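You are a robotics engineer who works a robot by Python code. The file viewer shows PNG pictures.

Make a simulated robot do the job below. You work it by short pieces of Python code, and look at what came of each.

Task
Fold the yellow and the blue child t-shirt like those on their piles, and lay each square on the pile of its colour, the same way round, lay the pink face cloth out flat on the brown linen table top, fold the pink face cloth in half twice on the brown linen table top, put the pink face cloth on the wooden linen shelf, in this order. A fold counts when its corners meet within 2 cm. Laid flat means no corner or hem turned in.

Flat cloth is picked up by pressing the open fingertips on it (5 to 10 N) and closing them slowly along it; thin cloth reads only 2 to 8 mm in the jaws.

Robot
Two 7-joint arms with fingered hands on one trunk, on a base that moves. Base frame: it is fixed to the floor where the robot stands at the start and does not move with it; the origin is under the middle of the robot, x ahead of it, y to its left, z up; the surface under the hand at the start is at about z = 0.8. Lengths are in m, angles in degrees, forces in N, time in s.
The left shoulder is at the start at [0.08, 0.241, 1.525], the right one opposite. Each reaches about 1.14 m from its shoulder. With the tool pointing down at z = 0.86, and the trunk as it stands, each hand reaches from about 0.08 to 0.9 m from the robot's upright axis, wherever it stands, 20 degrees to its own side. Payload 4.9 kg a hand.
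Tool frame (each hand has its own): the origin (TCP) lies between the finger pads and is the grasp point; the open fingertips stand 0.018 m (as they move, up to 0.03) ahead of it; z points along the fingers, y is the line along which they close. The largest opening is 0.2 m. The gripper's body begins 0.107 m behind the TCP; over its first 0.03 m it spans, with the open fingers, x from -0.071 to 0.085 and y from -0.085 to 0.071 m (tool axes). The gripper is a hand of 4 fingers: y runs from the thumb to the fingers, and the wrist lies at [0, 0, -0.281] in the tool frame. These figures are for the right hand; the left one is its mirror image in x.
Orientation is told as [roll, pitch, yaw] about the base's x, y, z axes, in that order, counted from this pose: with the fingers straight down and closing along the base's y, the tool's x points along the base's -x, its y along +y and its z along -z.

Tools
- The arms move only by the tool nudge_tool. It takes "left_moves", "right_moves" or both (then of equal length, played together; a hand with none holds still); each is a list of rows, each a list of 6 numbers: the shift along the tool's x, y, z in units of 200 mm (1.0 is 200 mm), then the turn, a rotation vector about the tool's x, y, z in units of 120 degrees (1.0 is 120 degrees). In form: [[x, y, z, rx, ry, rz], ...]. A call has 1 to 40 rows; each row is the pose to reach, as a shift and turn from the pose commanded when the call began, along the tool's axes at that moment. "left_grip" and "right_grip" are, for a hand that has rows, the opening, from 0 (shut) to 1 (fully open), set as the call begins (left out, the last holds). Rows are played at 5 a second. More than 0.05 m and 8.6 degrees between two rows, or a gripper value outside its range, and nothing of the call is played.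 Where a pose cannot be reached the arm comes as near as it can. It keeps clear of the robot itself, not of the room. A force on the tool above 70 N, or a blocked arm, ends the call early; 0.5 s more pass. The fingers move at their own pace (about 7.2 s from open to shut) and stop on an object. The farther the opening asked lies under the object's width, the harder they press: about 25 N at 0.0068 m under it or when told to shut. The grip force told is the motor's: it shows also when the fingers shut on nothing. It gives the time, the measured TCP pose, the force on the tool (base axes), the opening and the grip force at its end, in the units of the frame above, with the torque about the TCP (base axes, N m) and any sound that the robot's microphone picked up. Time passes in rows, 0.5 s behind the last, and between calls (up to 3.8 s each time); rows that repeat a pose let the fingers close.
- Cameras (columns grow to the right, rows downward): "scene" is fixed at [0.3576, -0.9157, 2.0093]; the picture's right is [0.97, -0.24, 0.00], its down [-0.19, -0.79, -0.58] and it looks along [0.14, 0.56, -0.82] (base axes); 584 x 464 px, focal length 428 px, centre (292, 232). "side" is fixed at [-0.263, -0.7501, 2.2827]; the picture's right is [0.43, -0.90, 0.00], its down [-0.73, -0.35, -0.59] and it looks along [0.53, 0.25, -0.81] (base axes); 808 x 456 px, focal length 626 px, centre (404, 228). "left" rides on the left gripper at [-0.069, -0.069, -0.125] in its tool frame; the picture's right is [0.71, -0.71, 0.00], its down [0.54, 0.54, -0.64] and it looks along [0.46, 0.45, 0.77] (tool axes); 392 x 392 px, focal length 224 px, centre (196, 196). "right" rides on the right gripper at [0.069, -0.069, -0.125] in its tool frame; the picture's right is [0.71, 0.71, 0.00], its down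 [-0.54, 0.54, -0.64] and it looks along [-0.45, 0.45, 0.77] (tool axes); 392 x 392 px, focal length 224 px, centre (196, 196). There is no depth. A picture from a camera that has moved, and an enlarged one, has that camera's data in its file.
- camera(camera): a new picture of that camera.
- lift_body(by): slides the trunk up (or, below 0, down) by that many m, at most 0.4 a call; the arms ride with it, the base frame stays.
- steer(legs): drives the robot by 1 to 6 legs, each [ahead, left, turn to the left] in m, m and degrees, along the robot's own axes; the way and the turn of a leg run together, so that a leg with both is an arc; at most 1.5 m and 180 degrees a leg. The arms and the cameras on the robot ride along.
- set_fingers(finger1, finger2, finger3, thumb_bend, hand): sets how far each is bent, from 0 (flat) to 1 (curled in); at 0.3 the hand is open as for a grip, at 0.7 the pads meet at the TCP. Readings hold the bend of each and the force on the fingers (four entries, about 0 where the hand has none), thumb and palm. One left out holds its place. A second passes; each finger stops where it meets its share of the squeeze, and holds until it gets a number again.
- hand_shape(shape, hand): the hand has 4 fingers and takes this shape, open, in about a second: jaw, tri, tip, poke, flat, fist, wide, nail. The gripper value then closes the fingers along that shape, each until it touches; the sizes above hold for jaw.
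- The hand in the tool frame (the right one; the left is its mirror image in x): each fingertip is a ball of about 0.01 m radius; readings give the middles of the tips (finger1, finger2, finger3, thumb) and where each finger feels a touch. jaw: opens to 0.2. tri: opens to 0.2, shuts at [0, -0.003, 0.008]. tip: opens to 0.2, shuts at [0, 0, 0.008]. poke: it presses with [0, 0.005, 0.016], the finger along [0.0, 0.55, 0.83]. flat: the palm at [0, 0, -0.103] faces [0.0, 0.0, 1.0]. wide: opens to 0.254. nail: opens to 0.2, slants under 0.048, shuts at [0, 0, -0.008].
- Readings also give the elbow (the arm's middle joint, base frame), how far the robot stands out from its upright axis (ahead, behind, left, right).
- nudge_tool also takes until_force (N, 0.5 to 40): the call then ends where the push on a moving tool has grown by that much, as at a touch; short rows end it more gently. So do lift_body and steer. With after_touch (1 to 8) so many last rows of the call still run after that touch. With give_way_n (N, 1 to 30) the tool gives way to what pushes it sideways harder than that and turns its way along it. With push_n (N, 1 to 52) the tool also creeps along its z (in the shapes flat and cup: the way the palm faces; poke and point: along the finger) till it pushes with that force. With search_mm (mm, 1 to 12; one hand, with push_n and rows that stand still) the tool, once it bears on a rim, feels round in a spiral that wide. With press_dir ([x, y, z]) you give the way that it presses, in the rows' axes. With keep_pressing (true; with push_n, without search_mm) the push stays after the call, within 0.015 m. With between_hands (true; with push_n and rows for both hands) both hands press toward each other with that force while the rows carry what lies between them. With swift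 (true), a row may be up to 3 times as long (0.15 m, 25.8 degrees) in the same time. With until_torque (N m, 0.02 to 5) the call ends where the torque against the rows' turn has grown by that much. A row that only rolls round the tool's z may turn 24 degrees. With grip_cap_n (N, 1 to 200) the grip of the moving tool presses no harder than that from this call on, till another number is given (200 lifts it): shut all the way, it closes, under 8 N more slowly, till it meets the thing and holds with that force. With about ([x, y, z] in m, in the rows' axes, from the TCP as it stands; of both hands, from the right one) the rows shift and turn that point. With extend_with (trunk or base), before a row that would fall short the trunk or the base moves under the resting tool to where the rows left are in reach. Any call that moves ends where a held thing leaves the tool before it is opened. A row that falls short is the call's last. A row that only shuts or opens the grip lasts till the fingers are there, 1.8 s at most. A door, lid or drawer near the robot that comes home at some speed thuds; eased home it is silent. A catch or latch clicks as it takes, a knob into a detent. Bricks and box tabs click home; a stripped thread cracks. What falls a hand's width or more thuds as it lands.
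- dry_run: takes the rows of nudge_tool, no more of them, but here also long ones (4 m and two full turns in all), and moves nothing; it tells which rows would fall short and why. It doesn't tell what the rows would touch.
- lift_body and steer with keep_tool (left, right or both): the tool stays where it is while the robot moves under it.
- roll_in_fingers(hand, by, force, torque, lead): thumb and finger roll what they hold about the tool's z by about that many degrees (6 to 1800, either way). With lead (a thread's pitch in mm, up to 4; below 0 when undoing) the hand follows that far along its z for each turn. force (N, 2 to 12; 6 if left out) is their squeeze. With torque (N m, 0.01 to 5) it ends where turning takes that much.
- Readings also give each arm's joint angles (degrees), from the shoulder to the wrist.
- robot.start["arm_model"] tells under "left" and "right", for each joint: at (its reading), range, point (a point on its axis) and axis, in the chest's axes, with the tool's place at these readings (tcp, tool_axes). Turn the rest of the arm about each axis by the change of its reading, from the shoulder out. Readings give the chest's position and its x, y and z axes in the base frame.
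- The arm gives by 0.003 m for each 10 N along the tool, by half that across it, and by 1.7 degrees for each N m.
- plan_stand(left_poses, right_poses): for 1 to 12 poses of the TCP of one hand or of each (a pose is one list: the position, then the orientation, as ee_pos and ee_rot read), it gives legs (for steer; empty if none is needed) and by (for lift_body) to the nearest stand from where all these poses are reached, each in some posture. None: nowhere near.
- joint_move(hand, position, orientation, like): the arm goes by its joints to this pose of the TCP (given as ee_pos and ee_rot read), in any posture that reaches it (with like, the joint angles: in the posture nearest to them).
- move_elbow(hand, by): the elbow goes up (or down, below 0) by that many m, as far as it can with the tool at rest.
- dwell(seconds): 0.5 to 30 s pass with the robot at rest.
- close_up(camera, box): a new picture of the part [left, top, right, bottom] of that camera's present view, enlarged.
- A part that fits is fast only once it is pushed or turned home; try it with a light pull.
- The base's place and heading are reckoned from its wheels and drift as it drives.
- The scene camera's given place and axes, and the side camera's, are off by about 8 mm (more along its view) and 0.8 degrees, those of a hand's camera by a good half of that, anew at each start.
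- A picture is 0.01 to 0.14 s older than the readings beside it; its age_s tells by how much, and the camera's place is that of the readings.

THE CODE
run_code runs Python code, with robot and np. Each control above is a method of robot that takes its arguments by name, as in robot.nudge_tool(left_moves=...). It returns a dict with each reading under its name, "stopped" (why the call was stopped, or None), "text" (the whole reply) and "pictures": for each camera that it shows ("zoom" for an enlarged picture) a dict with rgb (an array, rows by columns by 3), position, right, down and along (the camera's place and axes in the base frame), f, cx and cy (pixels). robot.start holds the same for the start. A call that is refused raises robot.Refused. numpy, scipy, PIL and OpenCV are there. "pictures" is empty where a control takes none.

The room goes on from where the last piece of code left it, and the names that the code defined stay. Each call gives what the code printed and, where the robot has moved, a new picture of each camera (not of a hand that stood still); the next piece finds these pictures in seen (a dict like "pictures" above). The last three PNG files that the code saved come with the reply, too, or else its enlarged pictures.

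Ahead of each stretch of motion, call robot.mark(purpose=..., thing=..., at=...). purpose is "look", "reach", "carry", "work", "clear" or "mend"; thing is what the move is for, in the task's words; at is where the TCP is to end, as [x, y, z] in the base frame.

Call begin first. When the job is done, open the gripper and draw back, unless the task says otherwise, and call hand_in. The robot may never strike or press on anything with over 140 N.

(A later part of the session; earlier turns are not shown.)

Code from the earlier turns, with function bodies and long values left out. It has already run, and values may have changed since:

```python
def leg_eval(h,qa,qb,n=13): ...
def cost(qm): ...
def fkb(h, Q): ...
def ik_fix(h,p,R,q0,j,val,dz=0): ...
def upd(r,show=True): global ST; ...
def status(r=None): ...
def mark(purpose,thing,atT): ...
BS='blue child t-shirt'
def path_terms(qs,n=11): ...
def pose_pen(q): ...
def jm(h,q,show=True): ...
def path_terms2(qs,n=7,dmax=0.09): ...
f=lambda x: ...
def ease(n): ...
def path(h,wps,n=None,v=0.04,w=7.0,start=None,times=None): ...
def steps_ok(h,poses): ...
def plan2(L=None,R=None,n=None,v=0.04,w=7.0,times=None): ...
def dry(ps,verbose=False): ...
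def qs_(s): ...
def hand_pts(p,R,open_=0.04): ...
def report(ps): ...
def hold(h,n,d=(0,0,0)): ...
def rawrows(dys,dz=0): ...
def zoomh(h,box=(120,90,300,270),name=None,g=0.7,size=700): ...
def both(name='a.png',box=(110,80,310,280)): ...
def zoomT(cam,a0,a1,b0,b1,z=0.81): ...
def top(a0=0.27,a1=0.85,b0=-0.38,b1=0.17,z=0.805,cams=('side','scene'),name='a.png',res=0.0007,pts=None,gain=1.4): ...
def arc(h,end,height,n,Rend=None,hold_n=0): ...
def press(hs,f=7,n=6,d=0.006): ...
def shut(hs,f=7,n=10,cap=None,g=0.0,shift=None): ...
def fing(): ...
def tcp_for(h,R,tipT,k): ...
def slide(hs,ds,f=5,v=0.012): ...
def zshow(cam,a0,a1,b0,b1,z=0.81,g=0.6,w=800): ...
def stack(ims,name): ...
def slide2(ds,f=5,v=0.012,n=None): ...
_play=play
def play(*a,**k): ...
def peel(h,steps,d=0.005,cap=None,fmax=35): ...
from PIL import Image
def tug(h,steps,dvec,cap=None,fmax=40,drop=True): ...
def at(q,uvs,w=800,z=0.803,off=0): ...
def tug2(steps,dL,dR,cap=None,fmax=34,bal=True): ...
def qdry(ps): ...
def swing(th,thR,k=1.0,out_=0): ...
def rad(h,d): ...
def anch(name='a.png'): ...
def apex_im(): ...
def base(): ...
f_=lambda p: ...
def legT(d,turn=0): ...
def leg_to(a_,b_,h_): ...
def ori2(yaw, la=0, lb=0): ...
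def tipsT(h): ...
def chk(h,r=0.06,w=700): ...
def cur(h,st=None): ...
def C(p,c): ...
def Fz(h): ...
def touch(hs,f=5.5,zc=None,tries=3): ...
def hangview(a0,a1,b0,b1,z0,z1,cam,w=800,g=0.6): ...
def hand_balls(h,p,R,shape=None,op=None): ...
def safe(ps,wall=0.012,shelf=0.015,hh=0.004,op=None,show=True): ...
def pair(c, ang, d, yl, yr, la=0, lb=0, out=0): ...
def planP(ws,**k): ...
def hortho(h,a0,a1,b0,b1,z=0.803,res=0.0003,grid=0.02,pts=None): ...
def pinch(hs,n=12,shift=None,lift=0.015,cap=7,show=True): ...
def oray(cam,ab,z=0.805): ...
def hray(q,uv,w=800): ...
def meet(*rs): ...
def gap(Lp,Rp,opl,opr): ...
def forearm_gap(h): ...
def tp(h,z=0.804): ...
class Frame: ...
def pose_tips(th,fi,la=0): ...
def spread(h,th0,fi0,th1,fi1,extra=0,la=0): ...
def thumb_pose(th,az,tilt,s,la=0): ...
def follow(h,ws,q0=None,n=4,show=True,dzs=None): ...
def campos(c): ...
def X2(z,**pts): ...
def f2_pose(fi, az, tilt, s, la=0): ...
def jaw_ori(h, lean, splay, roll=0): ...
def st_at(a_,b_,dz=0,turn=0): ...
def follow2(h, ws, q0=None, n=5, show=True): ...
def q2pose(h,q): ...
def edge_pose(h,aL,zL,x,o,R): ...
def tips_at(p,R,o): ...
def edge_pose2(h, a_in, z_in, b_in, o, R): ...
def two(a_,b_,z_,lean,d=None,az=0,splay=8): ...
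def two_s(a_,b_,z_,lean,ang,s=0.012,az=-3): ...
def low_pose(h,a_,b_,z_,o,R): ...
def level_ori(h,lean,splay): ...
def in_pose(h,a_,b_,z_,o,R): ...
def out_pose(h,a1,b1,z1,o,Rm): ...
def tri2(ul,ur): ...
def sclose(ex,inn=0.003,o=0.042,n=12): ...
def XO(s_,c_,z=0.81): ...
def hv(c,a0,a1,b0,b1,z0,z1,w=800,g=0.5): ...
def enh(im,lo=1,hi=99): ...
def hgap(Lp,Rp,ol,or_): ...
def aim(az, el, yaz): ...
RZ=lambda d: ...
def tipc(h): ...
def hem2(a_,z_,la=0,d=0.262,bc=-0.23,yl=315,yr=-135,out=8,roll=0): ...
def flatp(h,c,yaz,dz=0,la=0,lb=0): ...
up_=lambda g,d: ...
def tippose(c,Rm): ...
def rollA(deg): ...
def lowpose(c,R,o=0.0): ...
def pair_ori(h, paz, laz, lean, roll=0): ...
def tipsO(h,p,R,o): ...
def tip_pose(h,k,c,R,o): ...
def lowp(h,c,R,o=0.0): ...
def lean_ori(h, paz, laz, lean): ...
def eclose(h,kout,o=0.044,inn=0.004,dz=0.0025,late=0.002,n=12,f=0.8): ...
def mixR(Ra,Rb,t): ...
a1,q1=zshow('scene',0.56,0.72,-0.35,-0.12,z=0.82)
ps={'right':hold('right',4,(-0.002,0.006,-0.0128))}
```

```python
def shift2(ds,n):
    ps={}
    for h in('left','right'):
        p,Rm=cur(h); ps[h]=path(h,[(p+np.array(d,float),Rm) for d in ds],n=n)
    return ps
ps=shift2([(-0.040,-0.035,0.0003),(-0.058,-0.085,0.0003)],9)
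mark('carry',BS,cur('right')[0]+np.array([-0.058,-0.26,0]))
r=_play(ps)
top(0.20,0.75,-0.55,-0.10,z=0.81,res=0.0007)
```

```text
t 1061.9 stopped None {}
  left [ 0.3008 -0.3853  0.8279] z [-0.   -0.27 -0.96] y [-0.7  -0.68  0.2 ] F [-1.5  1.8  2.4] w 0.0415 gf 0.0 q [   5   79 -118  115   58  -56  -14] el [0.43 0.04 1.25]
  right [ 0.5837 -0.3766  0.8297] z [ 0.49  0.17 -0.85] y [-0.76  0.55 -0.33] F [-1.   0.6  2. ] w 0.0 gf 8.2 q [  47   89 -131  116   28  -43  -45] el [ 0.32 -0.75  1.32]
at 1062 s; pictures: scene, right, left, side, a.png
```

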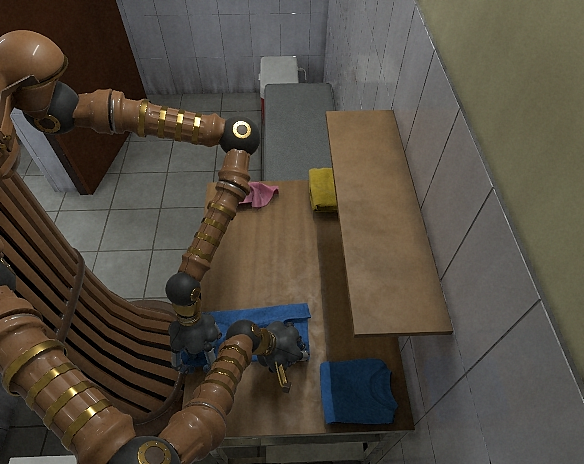

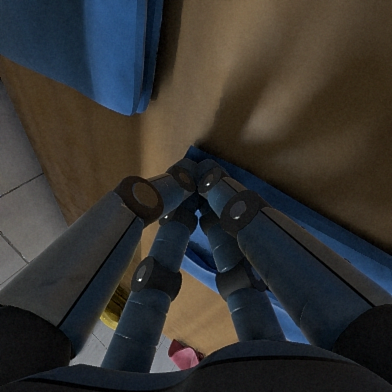

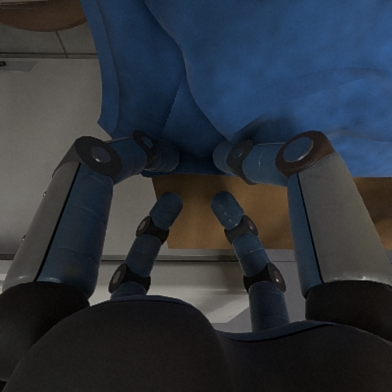

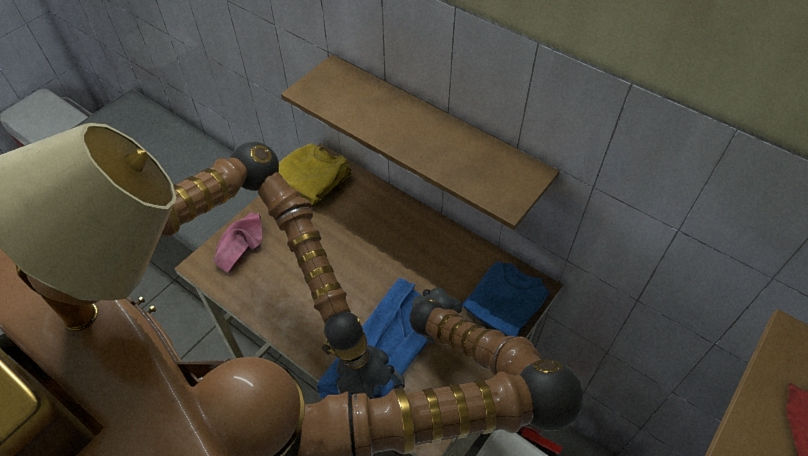

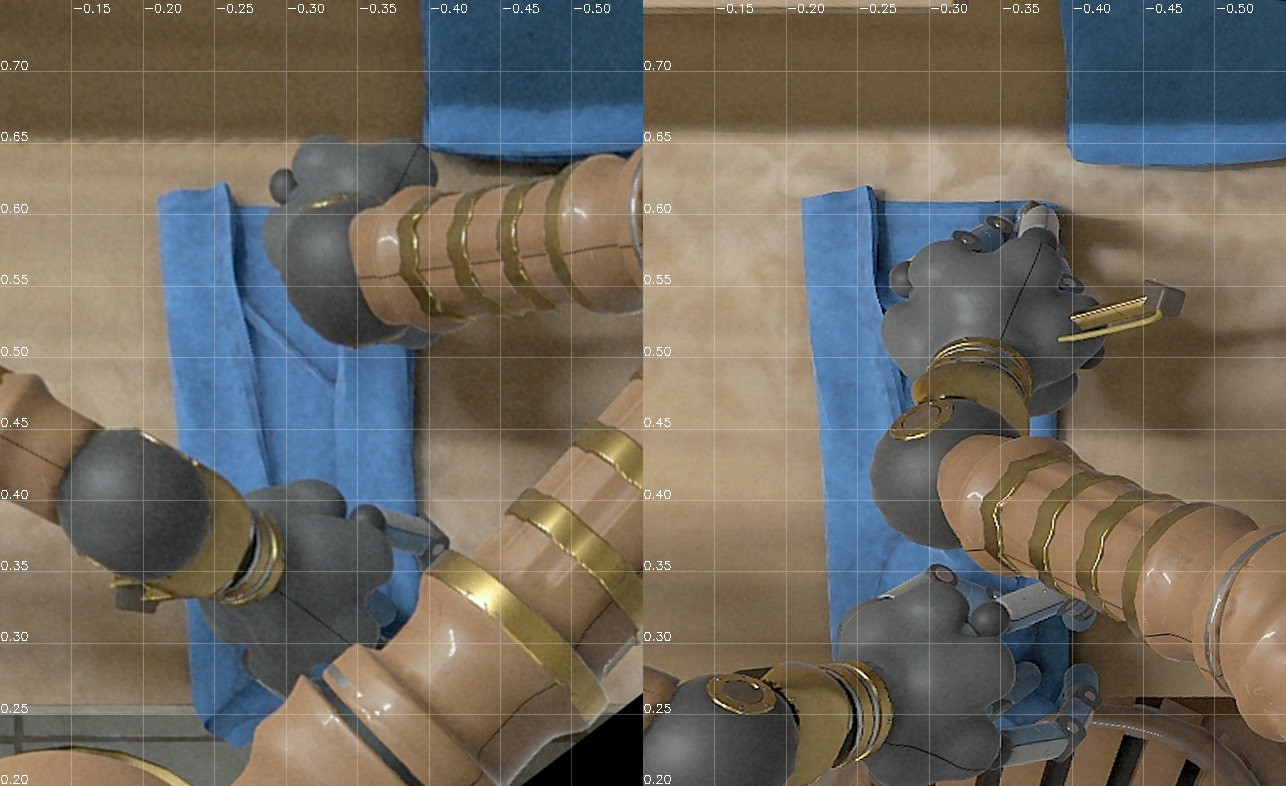

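```python
r=upd(robot.steer(legs=[leg_to(-0.091,-0.270,0)]))
print(base())
top(0.20,0.75,-0.62,-0.20,z=0.81,res=0.0007)
```

```text
t 1063.6 stopped None {}
  left [ 0.301  -0.4525  0.8279] z [-0.   -0.28 -0.96] y [-0.7  -0.68  0.2 ] F [-0.5  0.6  2.7] w 0.042 gf 0.1 q [   5   79 -118  115   58  -56  -14] el [ 0.43 -0.03  1.25]
  right [ 0.5833 -0.4431  0.8296] z [ 0.49  0.17 -0.85] y [-0.76  0.55 -0.33] F [-0.1 -0.7  2.8] w 0.0 gf 7.7 q [  47   89 -131  116   28  -43  -45] el [ 0.32 -0.81  1.32]
(np.float64(-0.089), np.float64(-0.265), -0.1)
at 1064 s; pictures: scene, right, left, side, a.png
```

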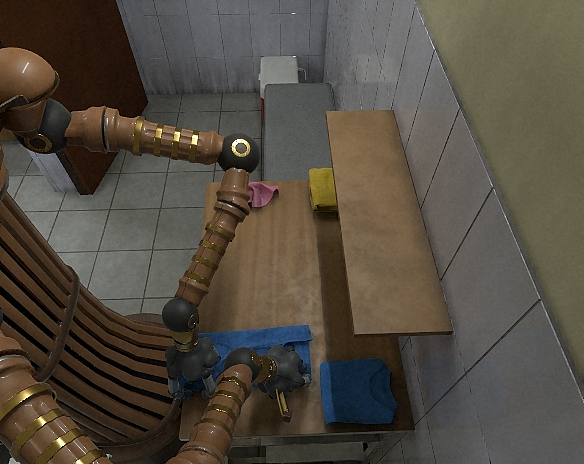

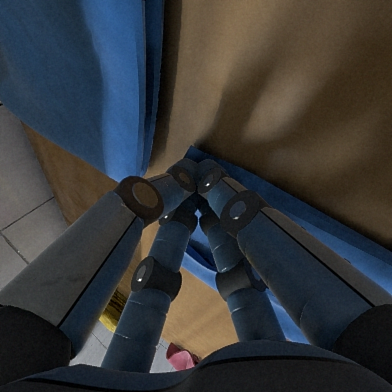

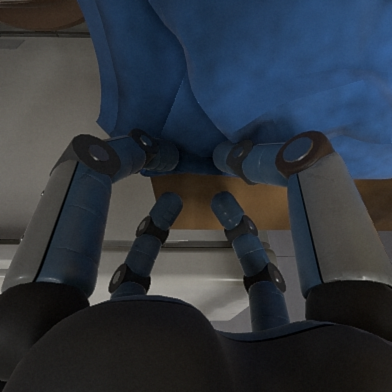

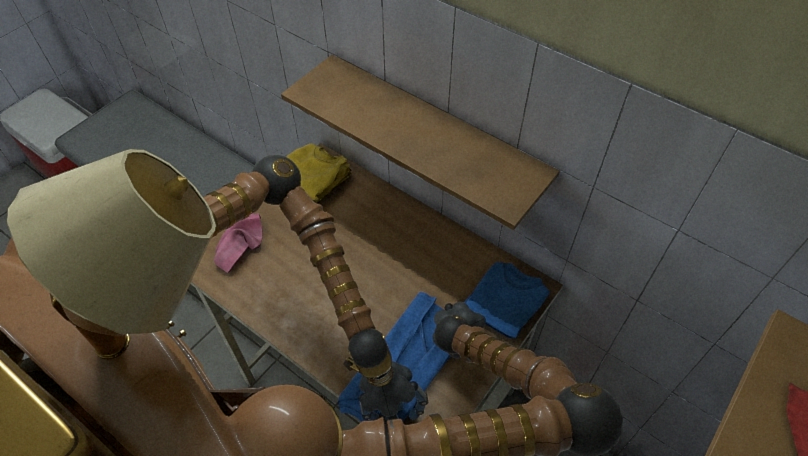

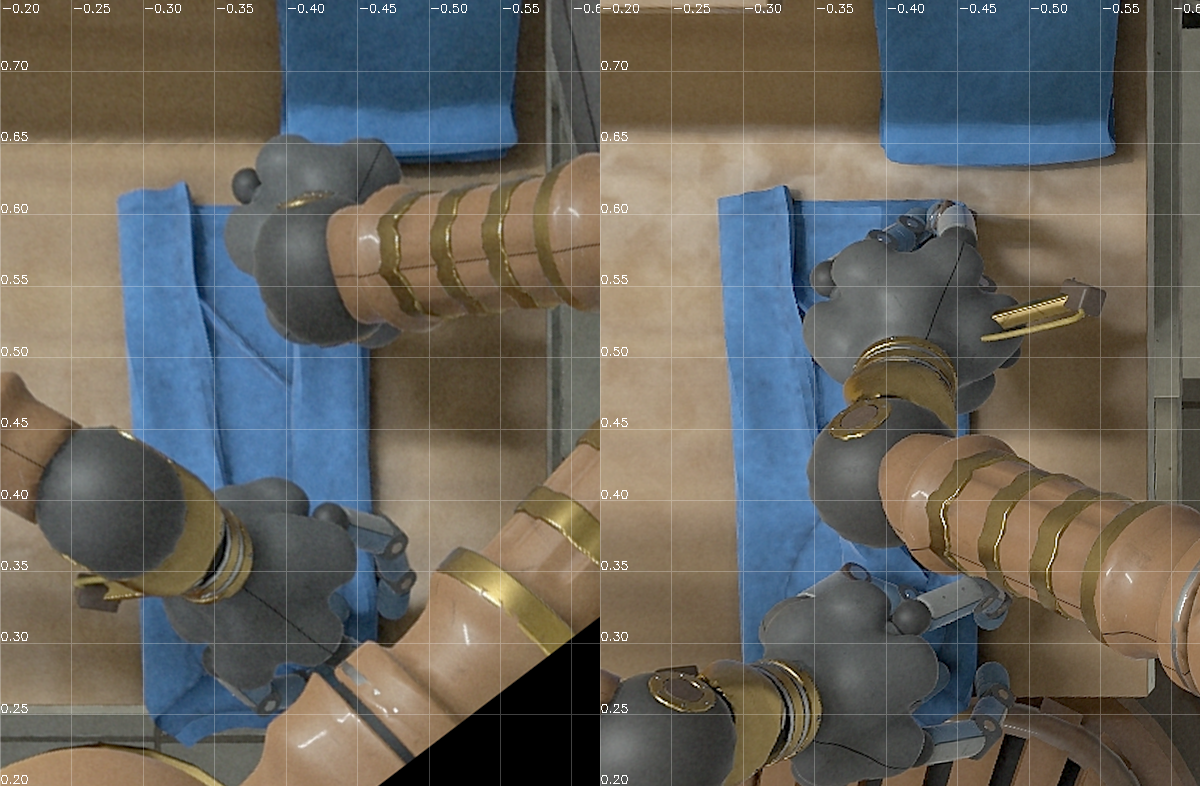

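```python
ps={}
for h,d in (('left',(0.002,-0.103,0)),('right',(0.002,-0.107,0))):
    p,Rm=cur(h); ps[h]=path(h,[(p+np.array(d),Rm)],n=9)
r=_play(ps)
top(0.20,0.75,-0.64,-0.30,z=0.81,res=0.0007)
imR=hortho('right',0.50,0.72,-0.62,-0.36,z=0.808,res=0.0004); Image.fromarray(imR).save('b.png')
```

```text
t 1067.9 stopped None {}
  left [ 0.3032 -0.555   0.8283] z [-0.   -0.28 -0.96] y [-0.7  -0.68  0.2 ] F [-1.   2.1  0.9] w 0.0418 gf 0.0 q [  -8   77 -112  101   64  -57  -17] el [ 0.42 -0.12  1.25]
  right [ 0.5855 -0.5498  0.8302] z [ 0.49  0.18 -0.85] y [-0.77  0.55 -0.33] F [-1.6  0.8  1.7] w 0.0 gf 7.7 q [  55   94 -135  114   28  -32  -50] el [ 0.27 -0.86  1.36]
at 1068 s; pictures: scene, right, left, side, a.png, b.png
```

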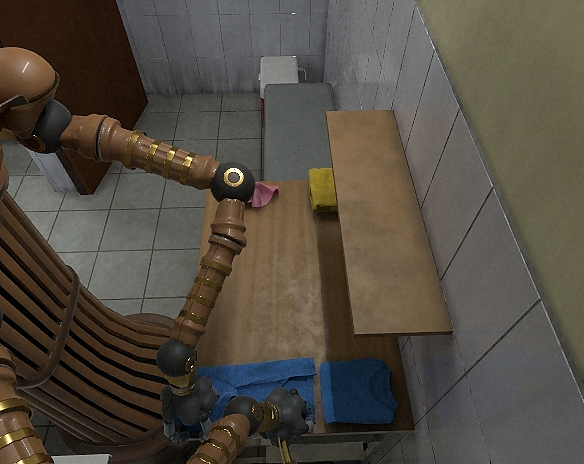

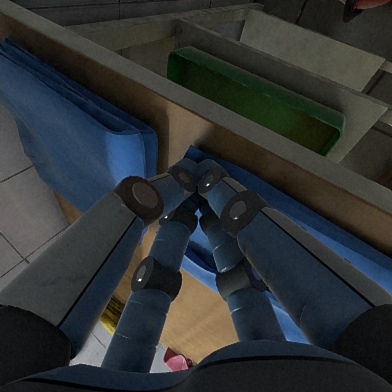

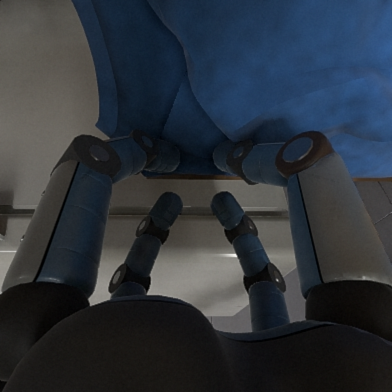

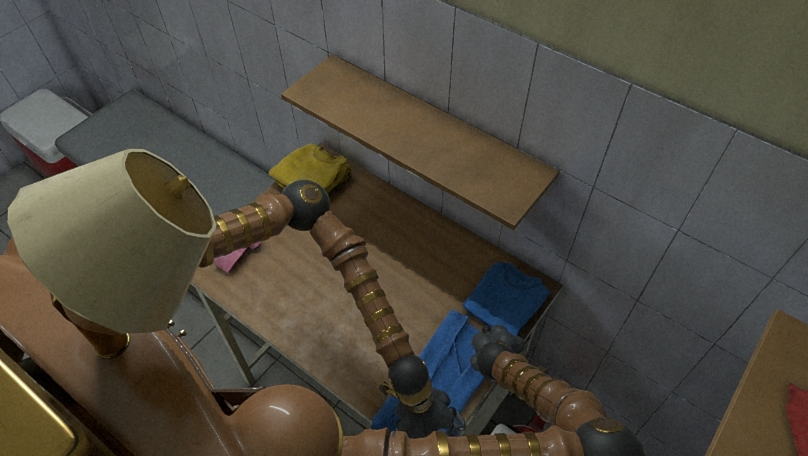

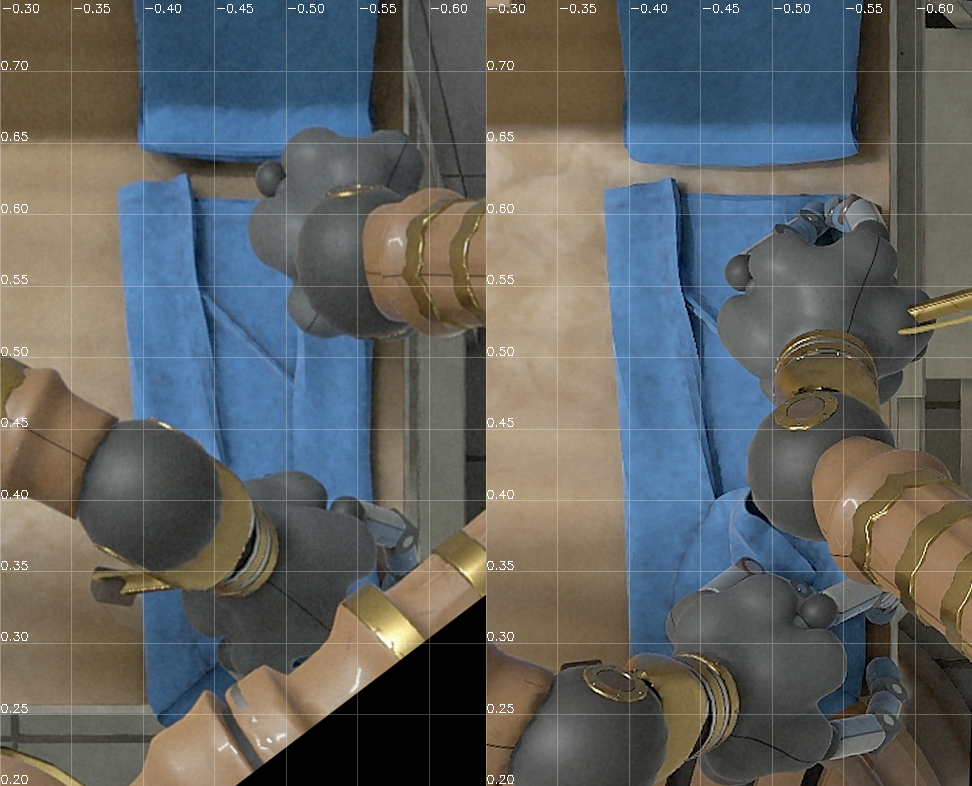

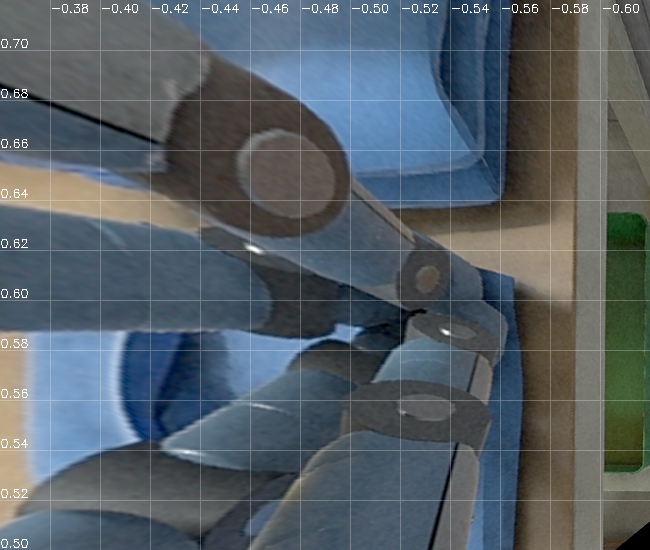

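```python
RJ=jaw_ori('right',30,10,12); LJ=jaw_ori('left',30,10,12)
GR=out_pose('right',0.583,-0.5785,0.8105,0.042,RJ); GL=out_pose('left',0.586,-0.371,0.8105,0.042,LJ)
print(tipsO('right',*GR,0.042).round(4)); print(tipsO('left',*GL,0.042).round(4))
pl,Rl=cur('left'); pr,Rr=cur('right')
L_=[(pl+[0.004,0.006,0.025],Rl),(np.array([0.42,-0.44,0.875]),mixR(Rl,LJ,0.5)),up_(GL,0.028)]
R_=[(pr+[0,0,0.016],Rr),(pr+[0.003,-0.003,0.026],mixR(Rr,RJ,0.5)),up_(GR,0.028)]
ps=plan2(L=L_,R=R_,v=0.032,w=6,times=[0.2,0.6,1]); safe(ps,op=0.042)
mark('reach',BS,GL[0])
r=_play({h:p[:3] for h,p in ps.items()},show=False) if False else None
# the right fingers begin to open once they are off the cloth
r=_play({h:p[:4] for h,p in ps.items()},show=False)
r=_play({h:p[4:] for h,p in ps.items()},rg_=0.042/0.2)
imL=hortho('left',0.52,0.70,-0.50,-0.34,z=0.808,res=0.0003); imR=hortho('right',0.52,0.70,-0.62,-0.46,z=0.808,res=0.0003); Image.fromarray(np.hstack([imL,imR])).save('b.png')
top(0.20,0.75,-0.64,-0.30,z=0.81,res=0.0007)
```

```text
[[ 0.583  -0.5785  0.8105]
 [ 0.5714 -0.5363  0.8124]
 [ 0.6077 -0.5273  0.8352]
 [ 0.6193 -0.5695  0.8333]]
[[ 0.586  -0.371   0.8105]
 [ 0.5744 -0.4132  0.8124]
 [ 0.6107 -0.4222  0.8352]
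 [ 0.6223 -0.38    0.8333]]
left 14 rows; wall gap 0.228 shelf gap 0.188 zmin 0.811
right 14 rows; wall gap 0.231 shelf gap 0.203 zmin 0.805
hand-hand gap 0.022
t 1072.3 stopped None {}
  left [ 0.5948 -0.3957  0.8591] z [ 0.5  -0.17 -0.85] y [-0.77 -0.54 -0.34] F [-0.8 -0.7  0. ] w 0.0418 gf 0.0 q [   5   90 -125  100   45  -55  -30] el [ 0.44 -0.02  1.34]
  right [ 0.591  -0.5543  0.8576] z [ 0.5   0.18 -0.85] y [-0.77  0.54 -0.34] F [-2.7 -0.9 -0.8] w 0.0419 gf 0.0 q [  55   98 -135  116   30  -30  -50] el [ 0.27 -0.86  1.39]
at 1072 s; pictures: scene, right, left, side, b.png, a.png
```

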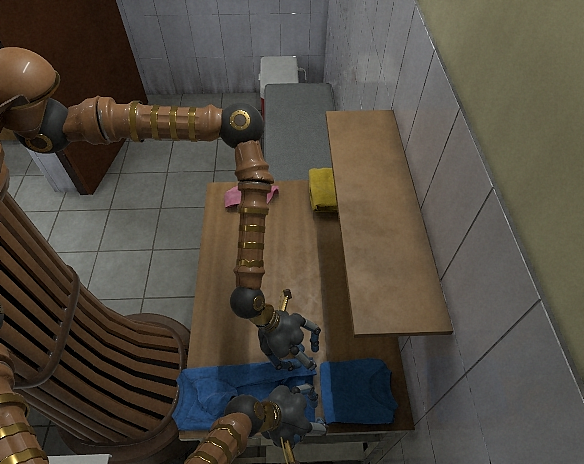

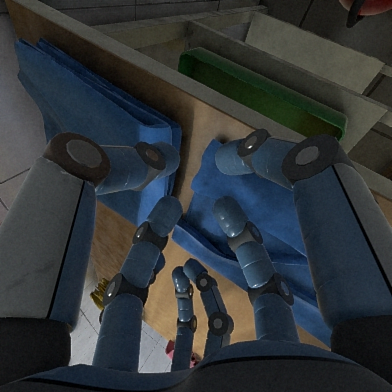

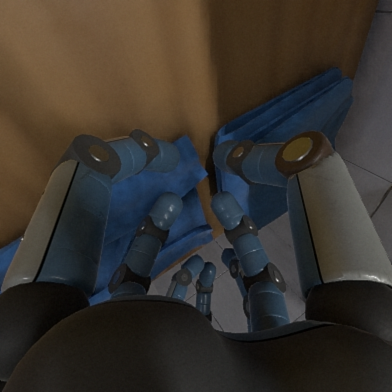

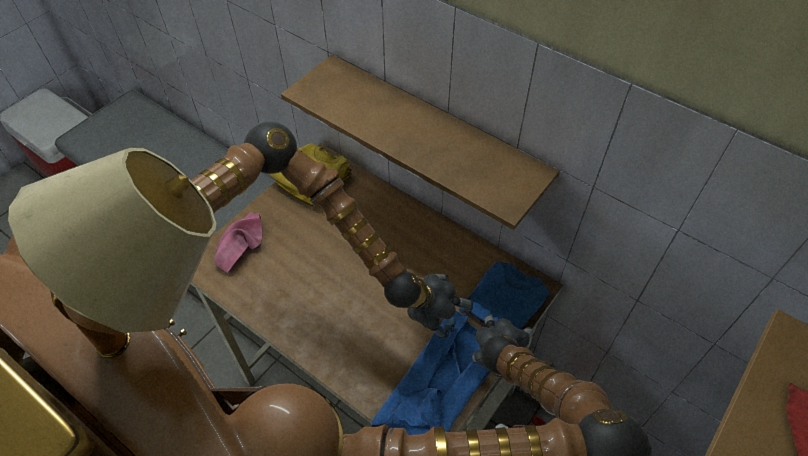

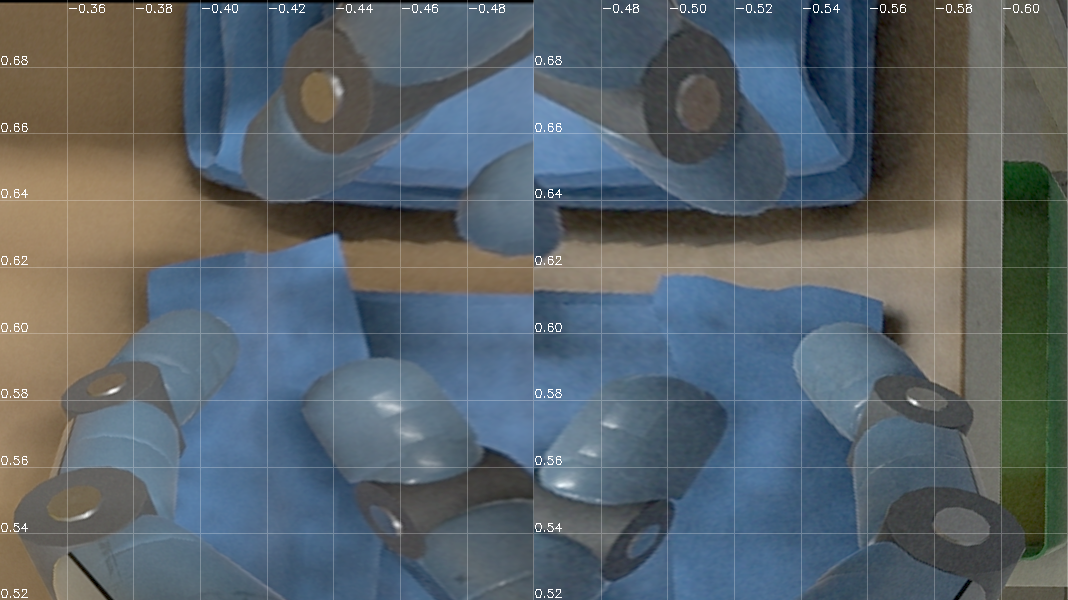

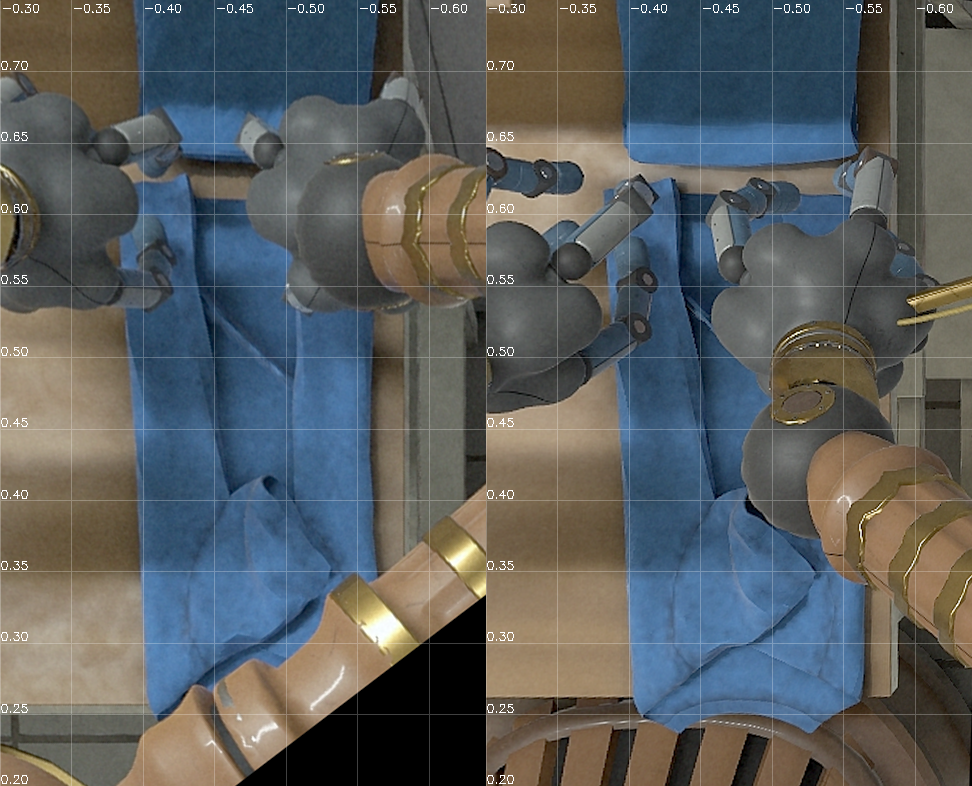

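```python
GR=out_pose('right',0.584,-0.578,0.8105,0.042,RJ); GL=out_pose('left',0.588,-0.372,0.8105,0.042,LJ)
ps=plan2(L=[GL],R=[GR],n=5)
r=_play(ps)
print(tipsT('left').round(4)); print(tipsT('right').round(4))
a1,qL=zoomh('left',(100,80,300,280)); a2,qR=zoomh('right',(100,80,300,280)); Image.fromarray(np.hstack([a1,a2])).save('c.png')
```

```text
t 1073.9 stopped None {}
  left [ 0.5959 -0.3964  0.8301] z [ 0.49 -0.18 -0.85] y [-0.78 -0.53 -0.34] F [-1.8 -0.1  0.5] w 0.0418 gf 0.0 q [   5   87 -126   97   42  -54  -30] el [ 0.44 -0.02  1.31]
  right [ 0.5922 -0.5537  0.8303] z [ 0.49  0.17 -0.85] y [-0.77  0.53 -0.34] F [-2.2 -1.   1.9] w 0.0418 gf 0.1 q [  55   94 -136  113   28  -31  -50] el [ 0.27 -0.86  1.36]
[[ 0.5874 -0.3732  0.8121]
 [ 0.5774 -0.4132  0.8141]
 [ 0.6118 -0.4231  0.8358]
 [ 0.6238 -0.3817  0.8333]]
[[ 0.5838 -0.5779  0.8115]
 [ 0.5735 -0.5376  0.8135]
 [ 0.6084 -0.5269  0.8355]
 [ 0.6202 -0.5686  0.8338]]
at 1074 s; pictures: scene, right, left, side, c.png
```

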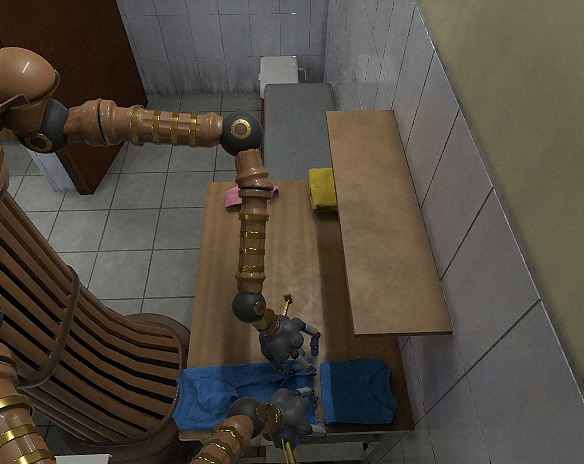

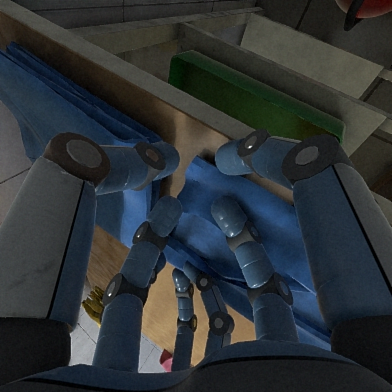

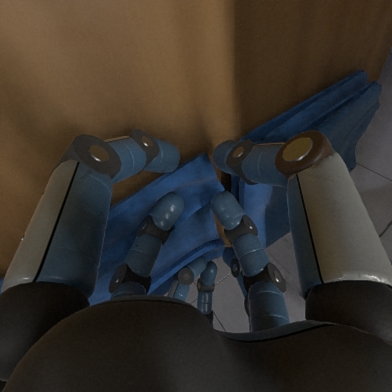

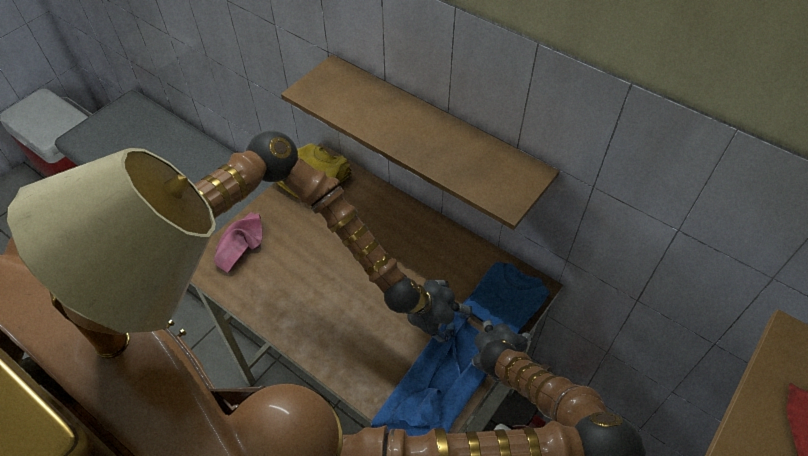

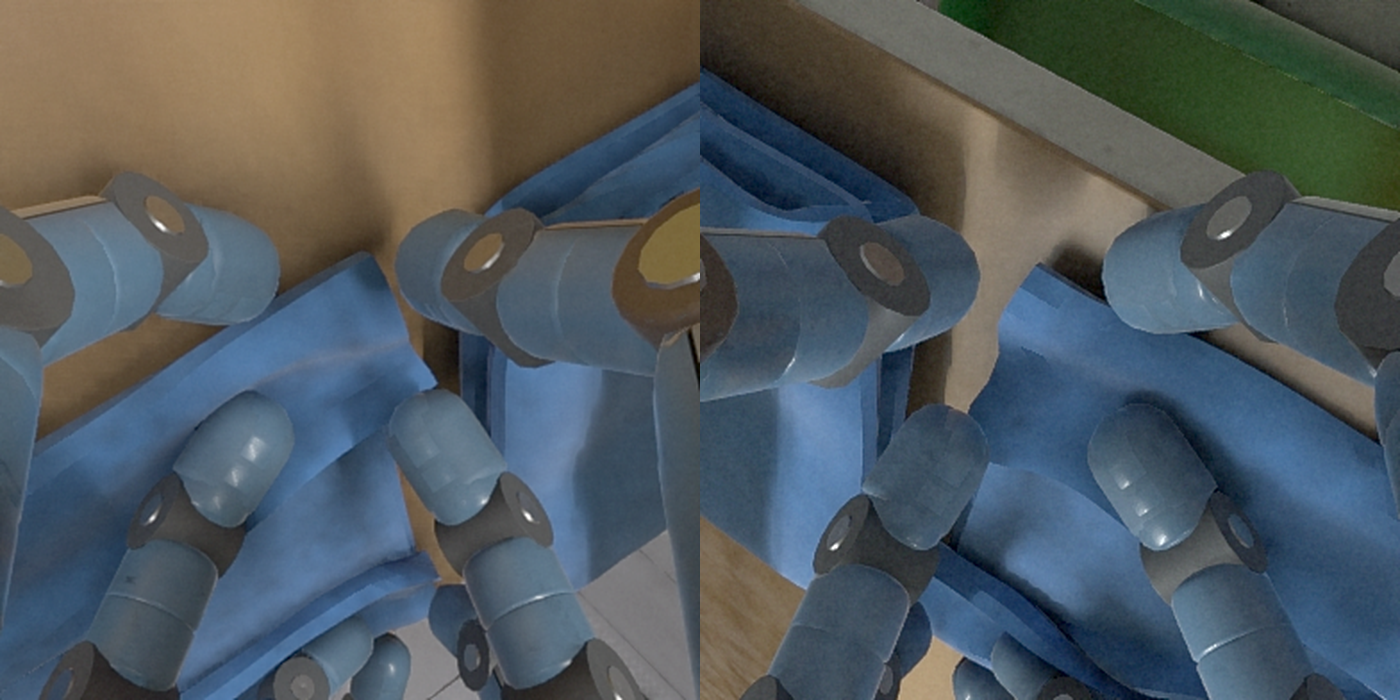

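```python
ps={'left':eclose('left',0,o=0.042,inn=0.008,dz=-0.0012,late=0.004,f=1.0),'right':eclose('right',0,o=0.042,inn=0.008,dz=-0.0008,late=0.004,f=1.0)}
print([round(hgap(ps['left'][k],ps['right'][k],max(0,0.042-0.0056*(k+1)),max(0,0.042-0.0056*(k+1))),3) for k in range(0,9)])
mark('carry',BS,(0.79,-0.484,0.86))
r=_play(ps,lg=0,rg_=0,grip_cap_n=8)
print(tipsT('left').round(4)); print(tipsT('right').round(4))
r=_play({h:hold(h,4,(0,0,0.022)) for h in('left','right')})
print(tipsT('left').round(4)); print(tipsT('right').round(4))
a1,qL=zoomh('left',(80,80,320,320)); a2,qR=zoomh('right',(80,80,320,320)); Image.fromarray(np.hstack([a1,a2])).save('c.png')
top(0.20,0.75,-0.64,-0.30,z=0.81,res=0.0007)
```

```text
[np.float64(0.021), np.float64(0.022), np.float64(0.022), np.float64(0.023), np.float64(0.024), np.float64(0.023), np.float64(0.022), np.float64(0.022), np.float64(0.022)]
t 1076.4 stopped None {}
  left [ 0.5834 -0.4008  0.8269] z [ 0.49 -0.18 -0.85] y [-0.78 -0.53 -0.34] F [-0.8  1.5  3.5] w 0.0 gf 8.4 q [   4   87 -126   98   41  -55  -29] el [ 0.44 -0.03  1.31]
  right [ 0.5793 -0.549   0.8269] z [ 0.49  0.17 -0.85] y [-0.77  0.53 -0.34] F [-2.  -0.2  2.6] w 0.0 gf 8.5 q [  56   93 -136  114   26  -33  -50] el [ 0.27 -0.86  1.36]
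[[ 0.5848 -0.3918  0.8139]
 [ 0.583  -0.4096  0.8143]
 [ 0.5974 -0.4122  0.82  ]
 [ 0.5957 -0.3982  0.8206]]
[[ 0.5825 -0.5552  0.8121]
 [ 0.5814 -0.5431  0.8171]
 [ 0.5931 -0.5388  0.8211]
 [ 0.5929 -0.5531  0.8213]]
t 1077.7 stopped None {}
  left [ 0.583  -0.4007  0.848 ] z [ 0.49 -0.18 -0.85] y [-0.78 -0.53 -0.34] F [-0.2 -0.2 -2.2] w 0.0 gf 7.4 q [   5   88 -125  100   43  -56  -29] el [ 0.44 -0.02  1.32]
  right [ 0.5795 -0.5492  0.848 ] z [ 0.49  0.17 -0.85] y [-0.77  0.53 -0.34] F [-1.4 -1.3 -0.7] w 0.0 gf 2.7 q [  56   96 -135  116   28  -33  -50] el [ 0.27 -0.86  1.38]
[[ 0.5837 -0.393   0.8353]
 [ 0.5824 -0.4092  0.8342]
 [ 0.5955 -0.4118  0.8408]
 [ 0.5953 -0.3981  0.8417]]
[[ 0.5818 -0.5561  0.8331]
 [ 0.5804 -0.5428  0.8354]
 [ 0.5923 -0.5376  0.8416]
 [ 0.5926 -0.5524  0.8422]]
at 1078 s; pictures: scene, right, left, side, c.png, a.png
```

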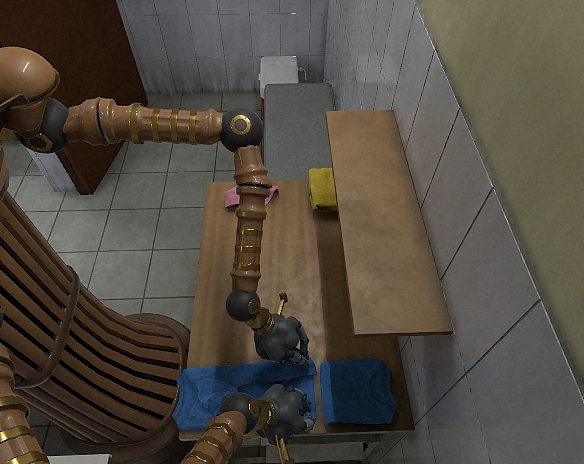

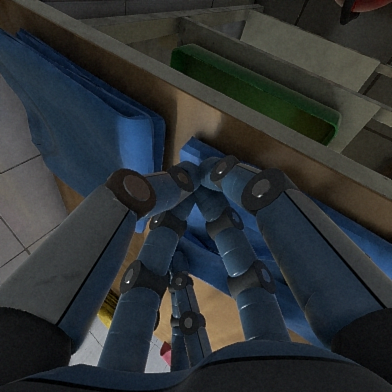

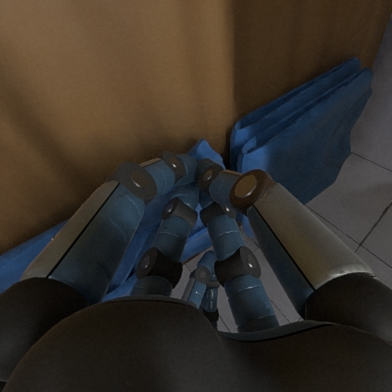

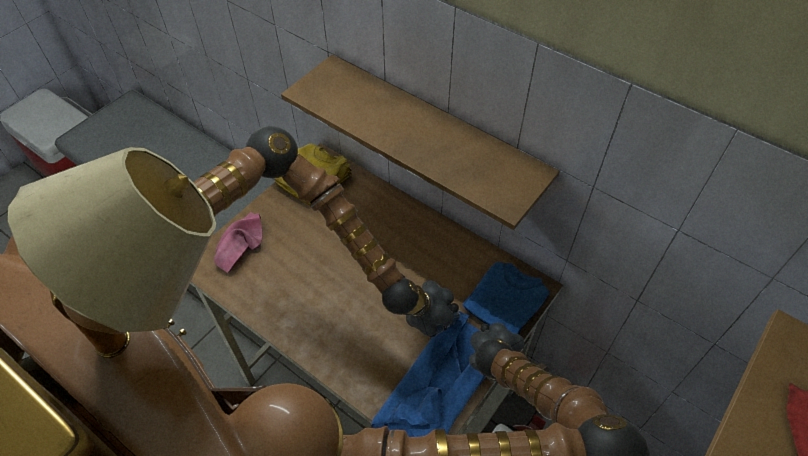

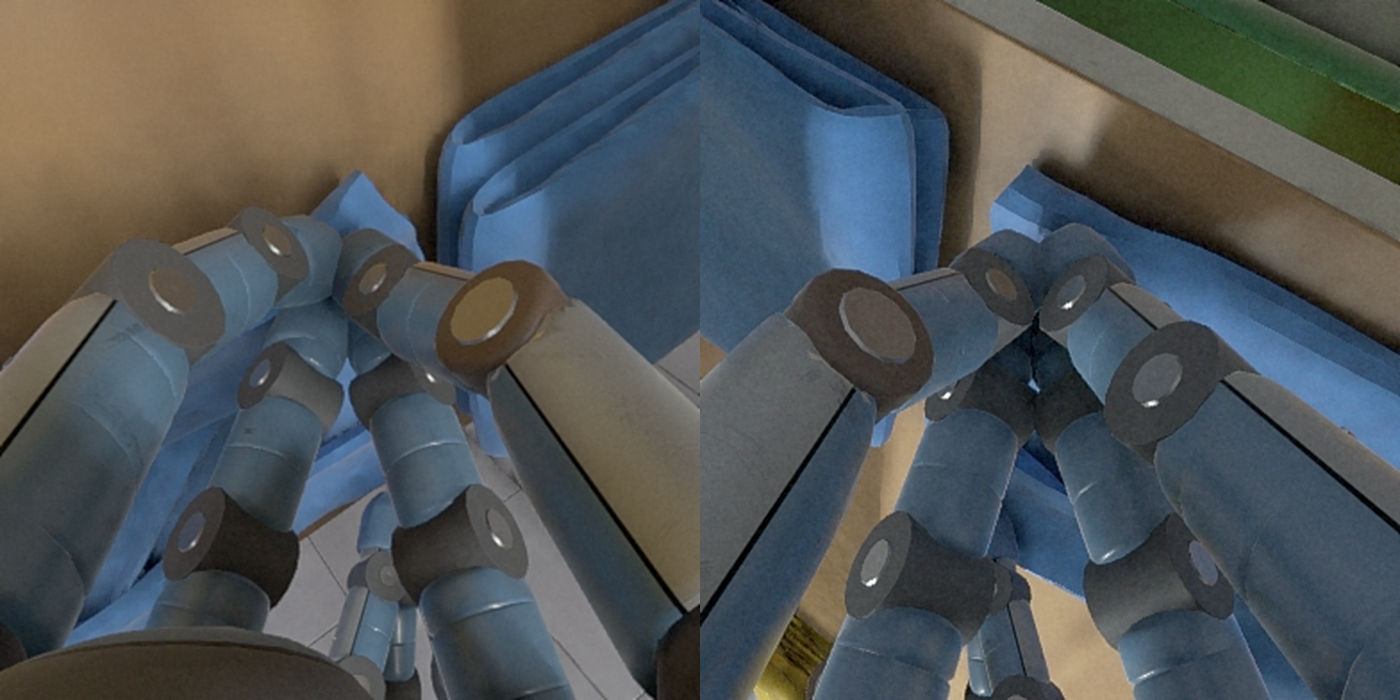

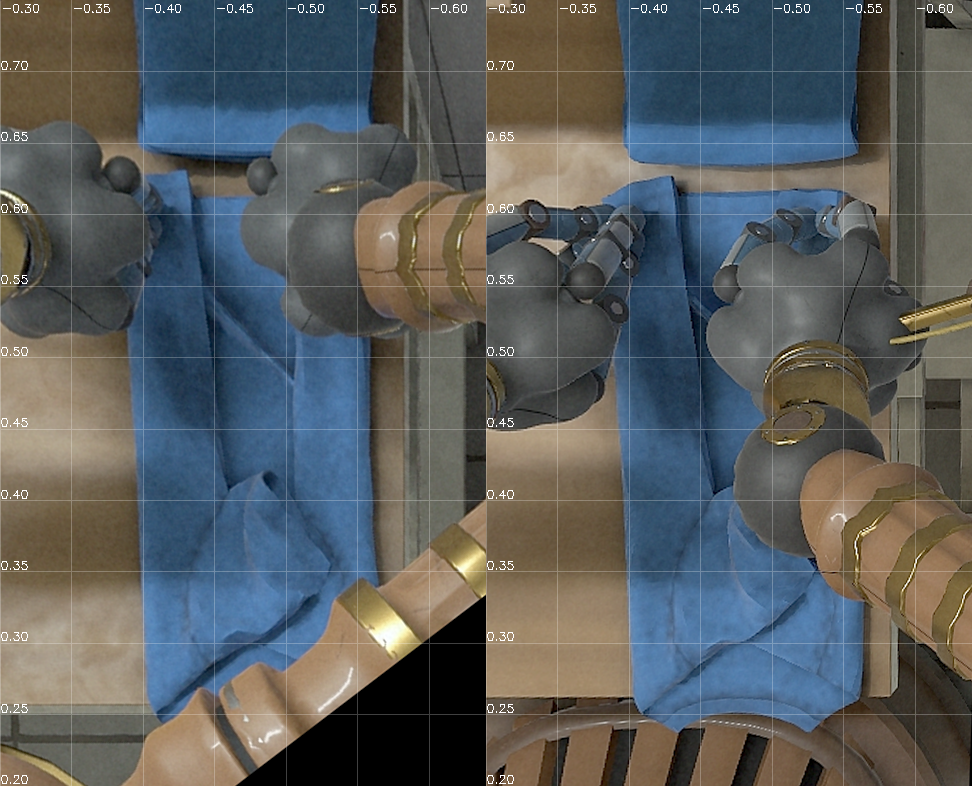

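```python
imR=hortho('right',0.46,0.66,-0.62,-0.44,z=0.807,res=0.0003); Image.fromarray(imR).save('b.png')
a2,qR=zoomh('right',(160,110,330,280),size=900,name='c.png')
a1,q1=zshow('scene',0.50,0.66,-0.60,-0.36,z=0.82,w=1000); Image.fromarray(a1).save('a.png')
```

```text
at 1078 s; pictures: b.png, c.png, a.png
```

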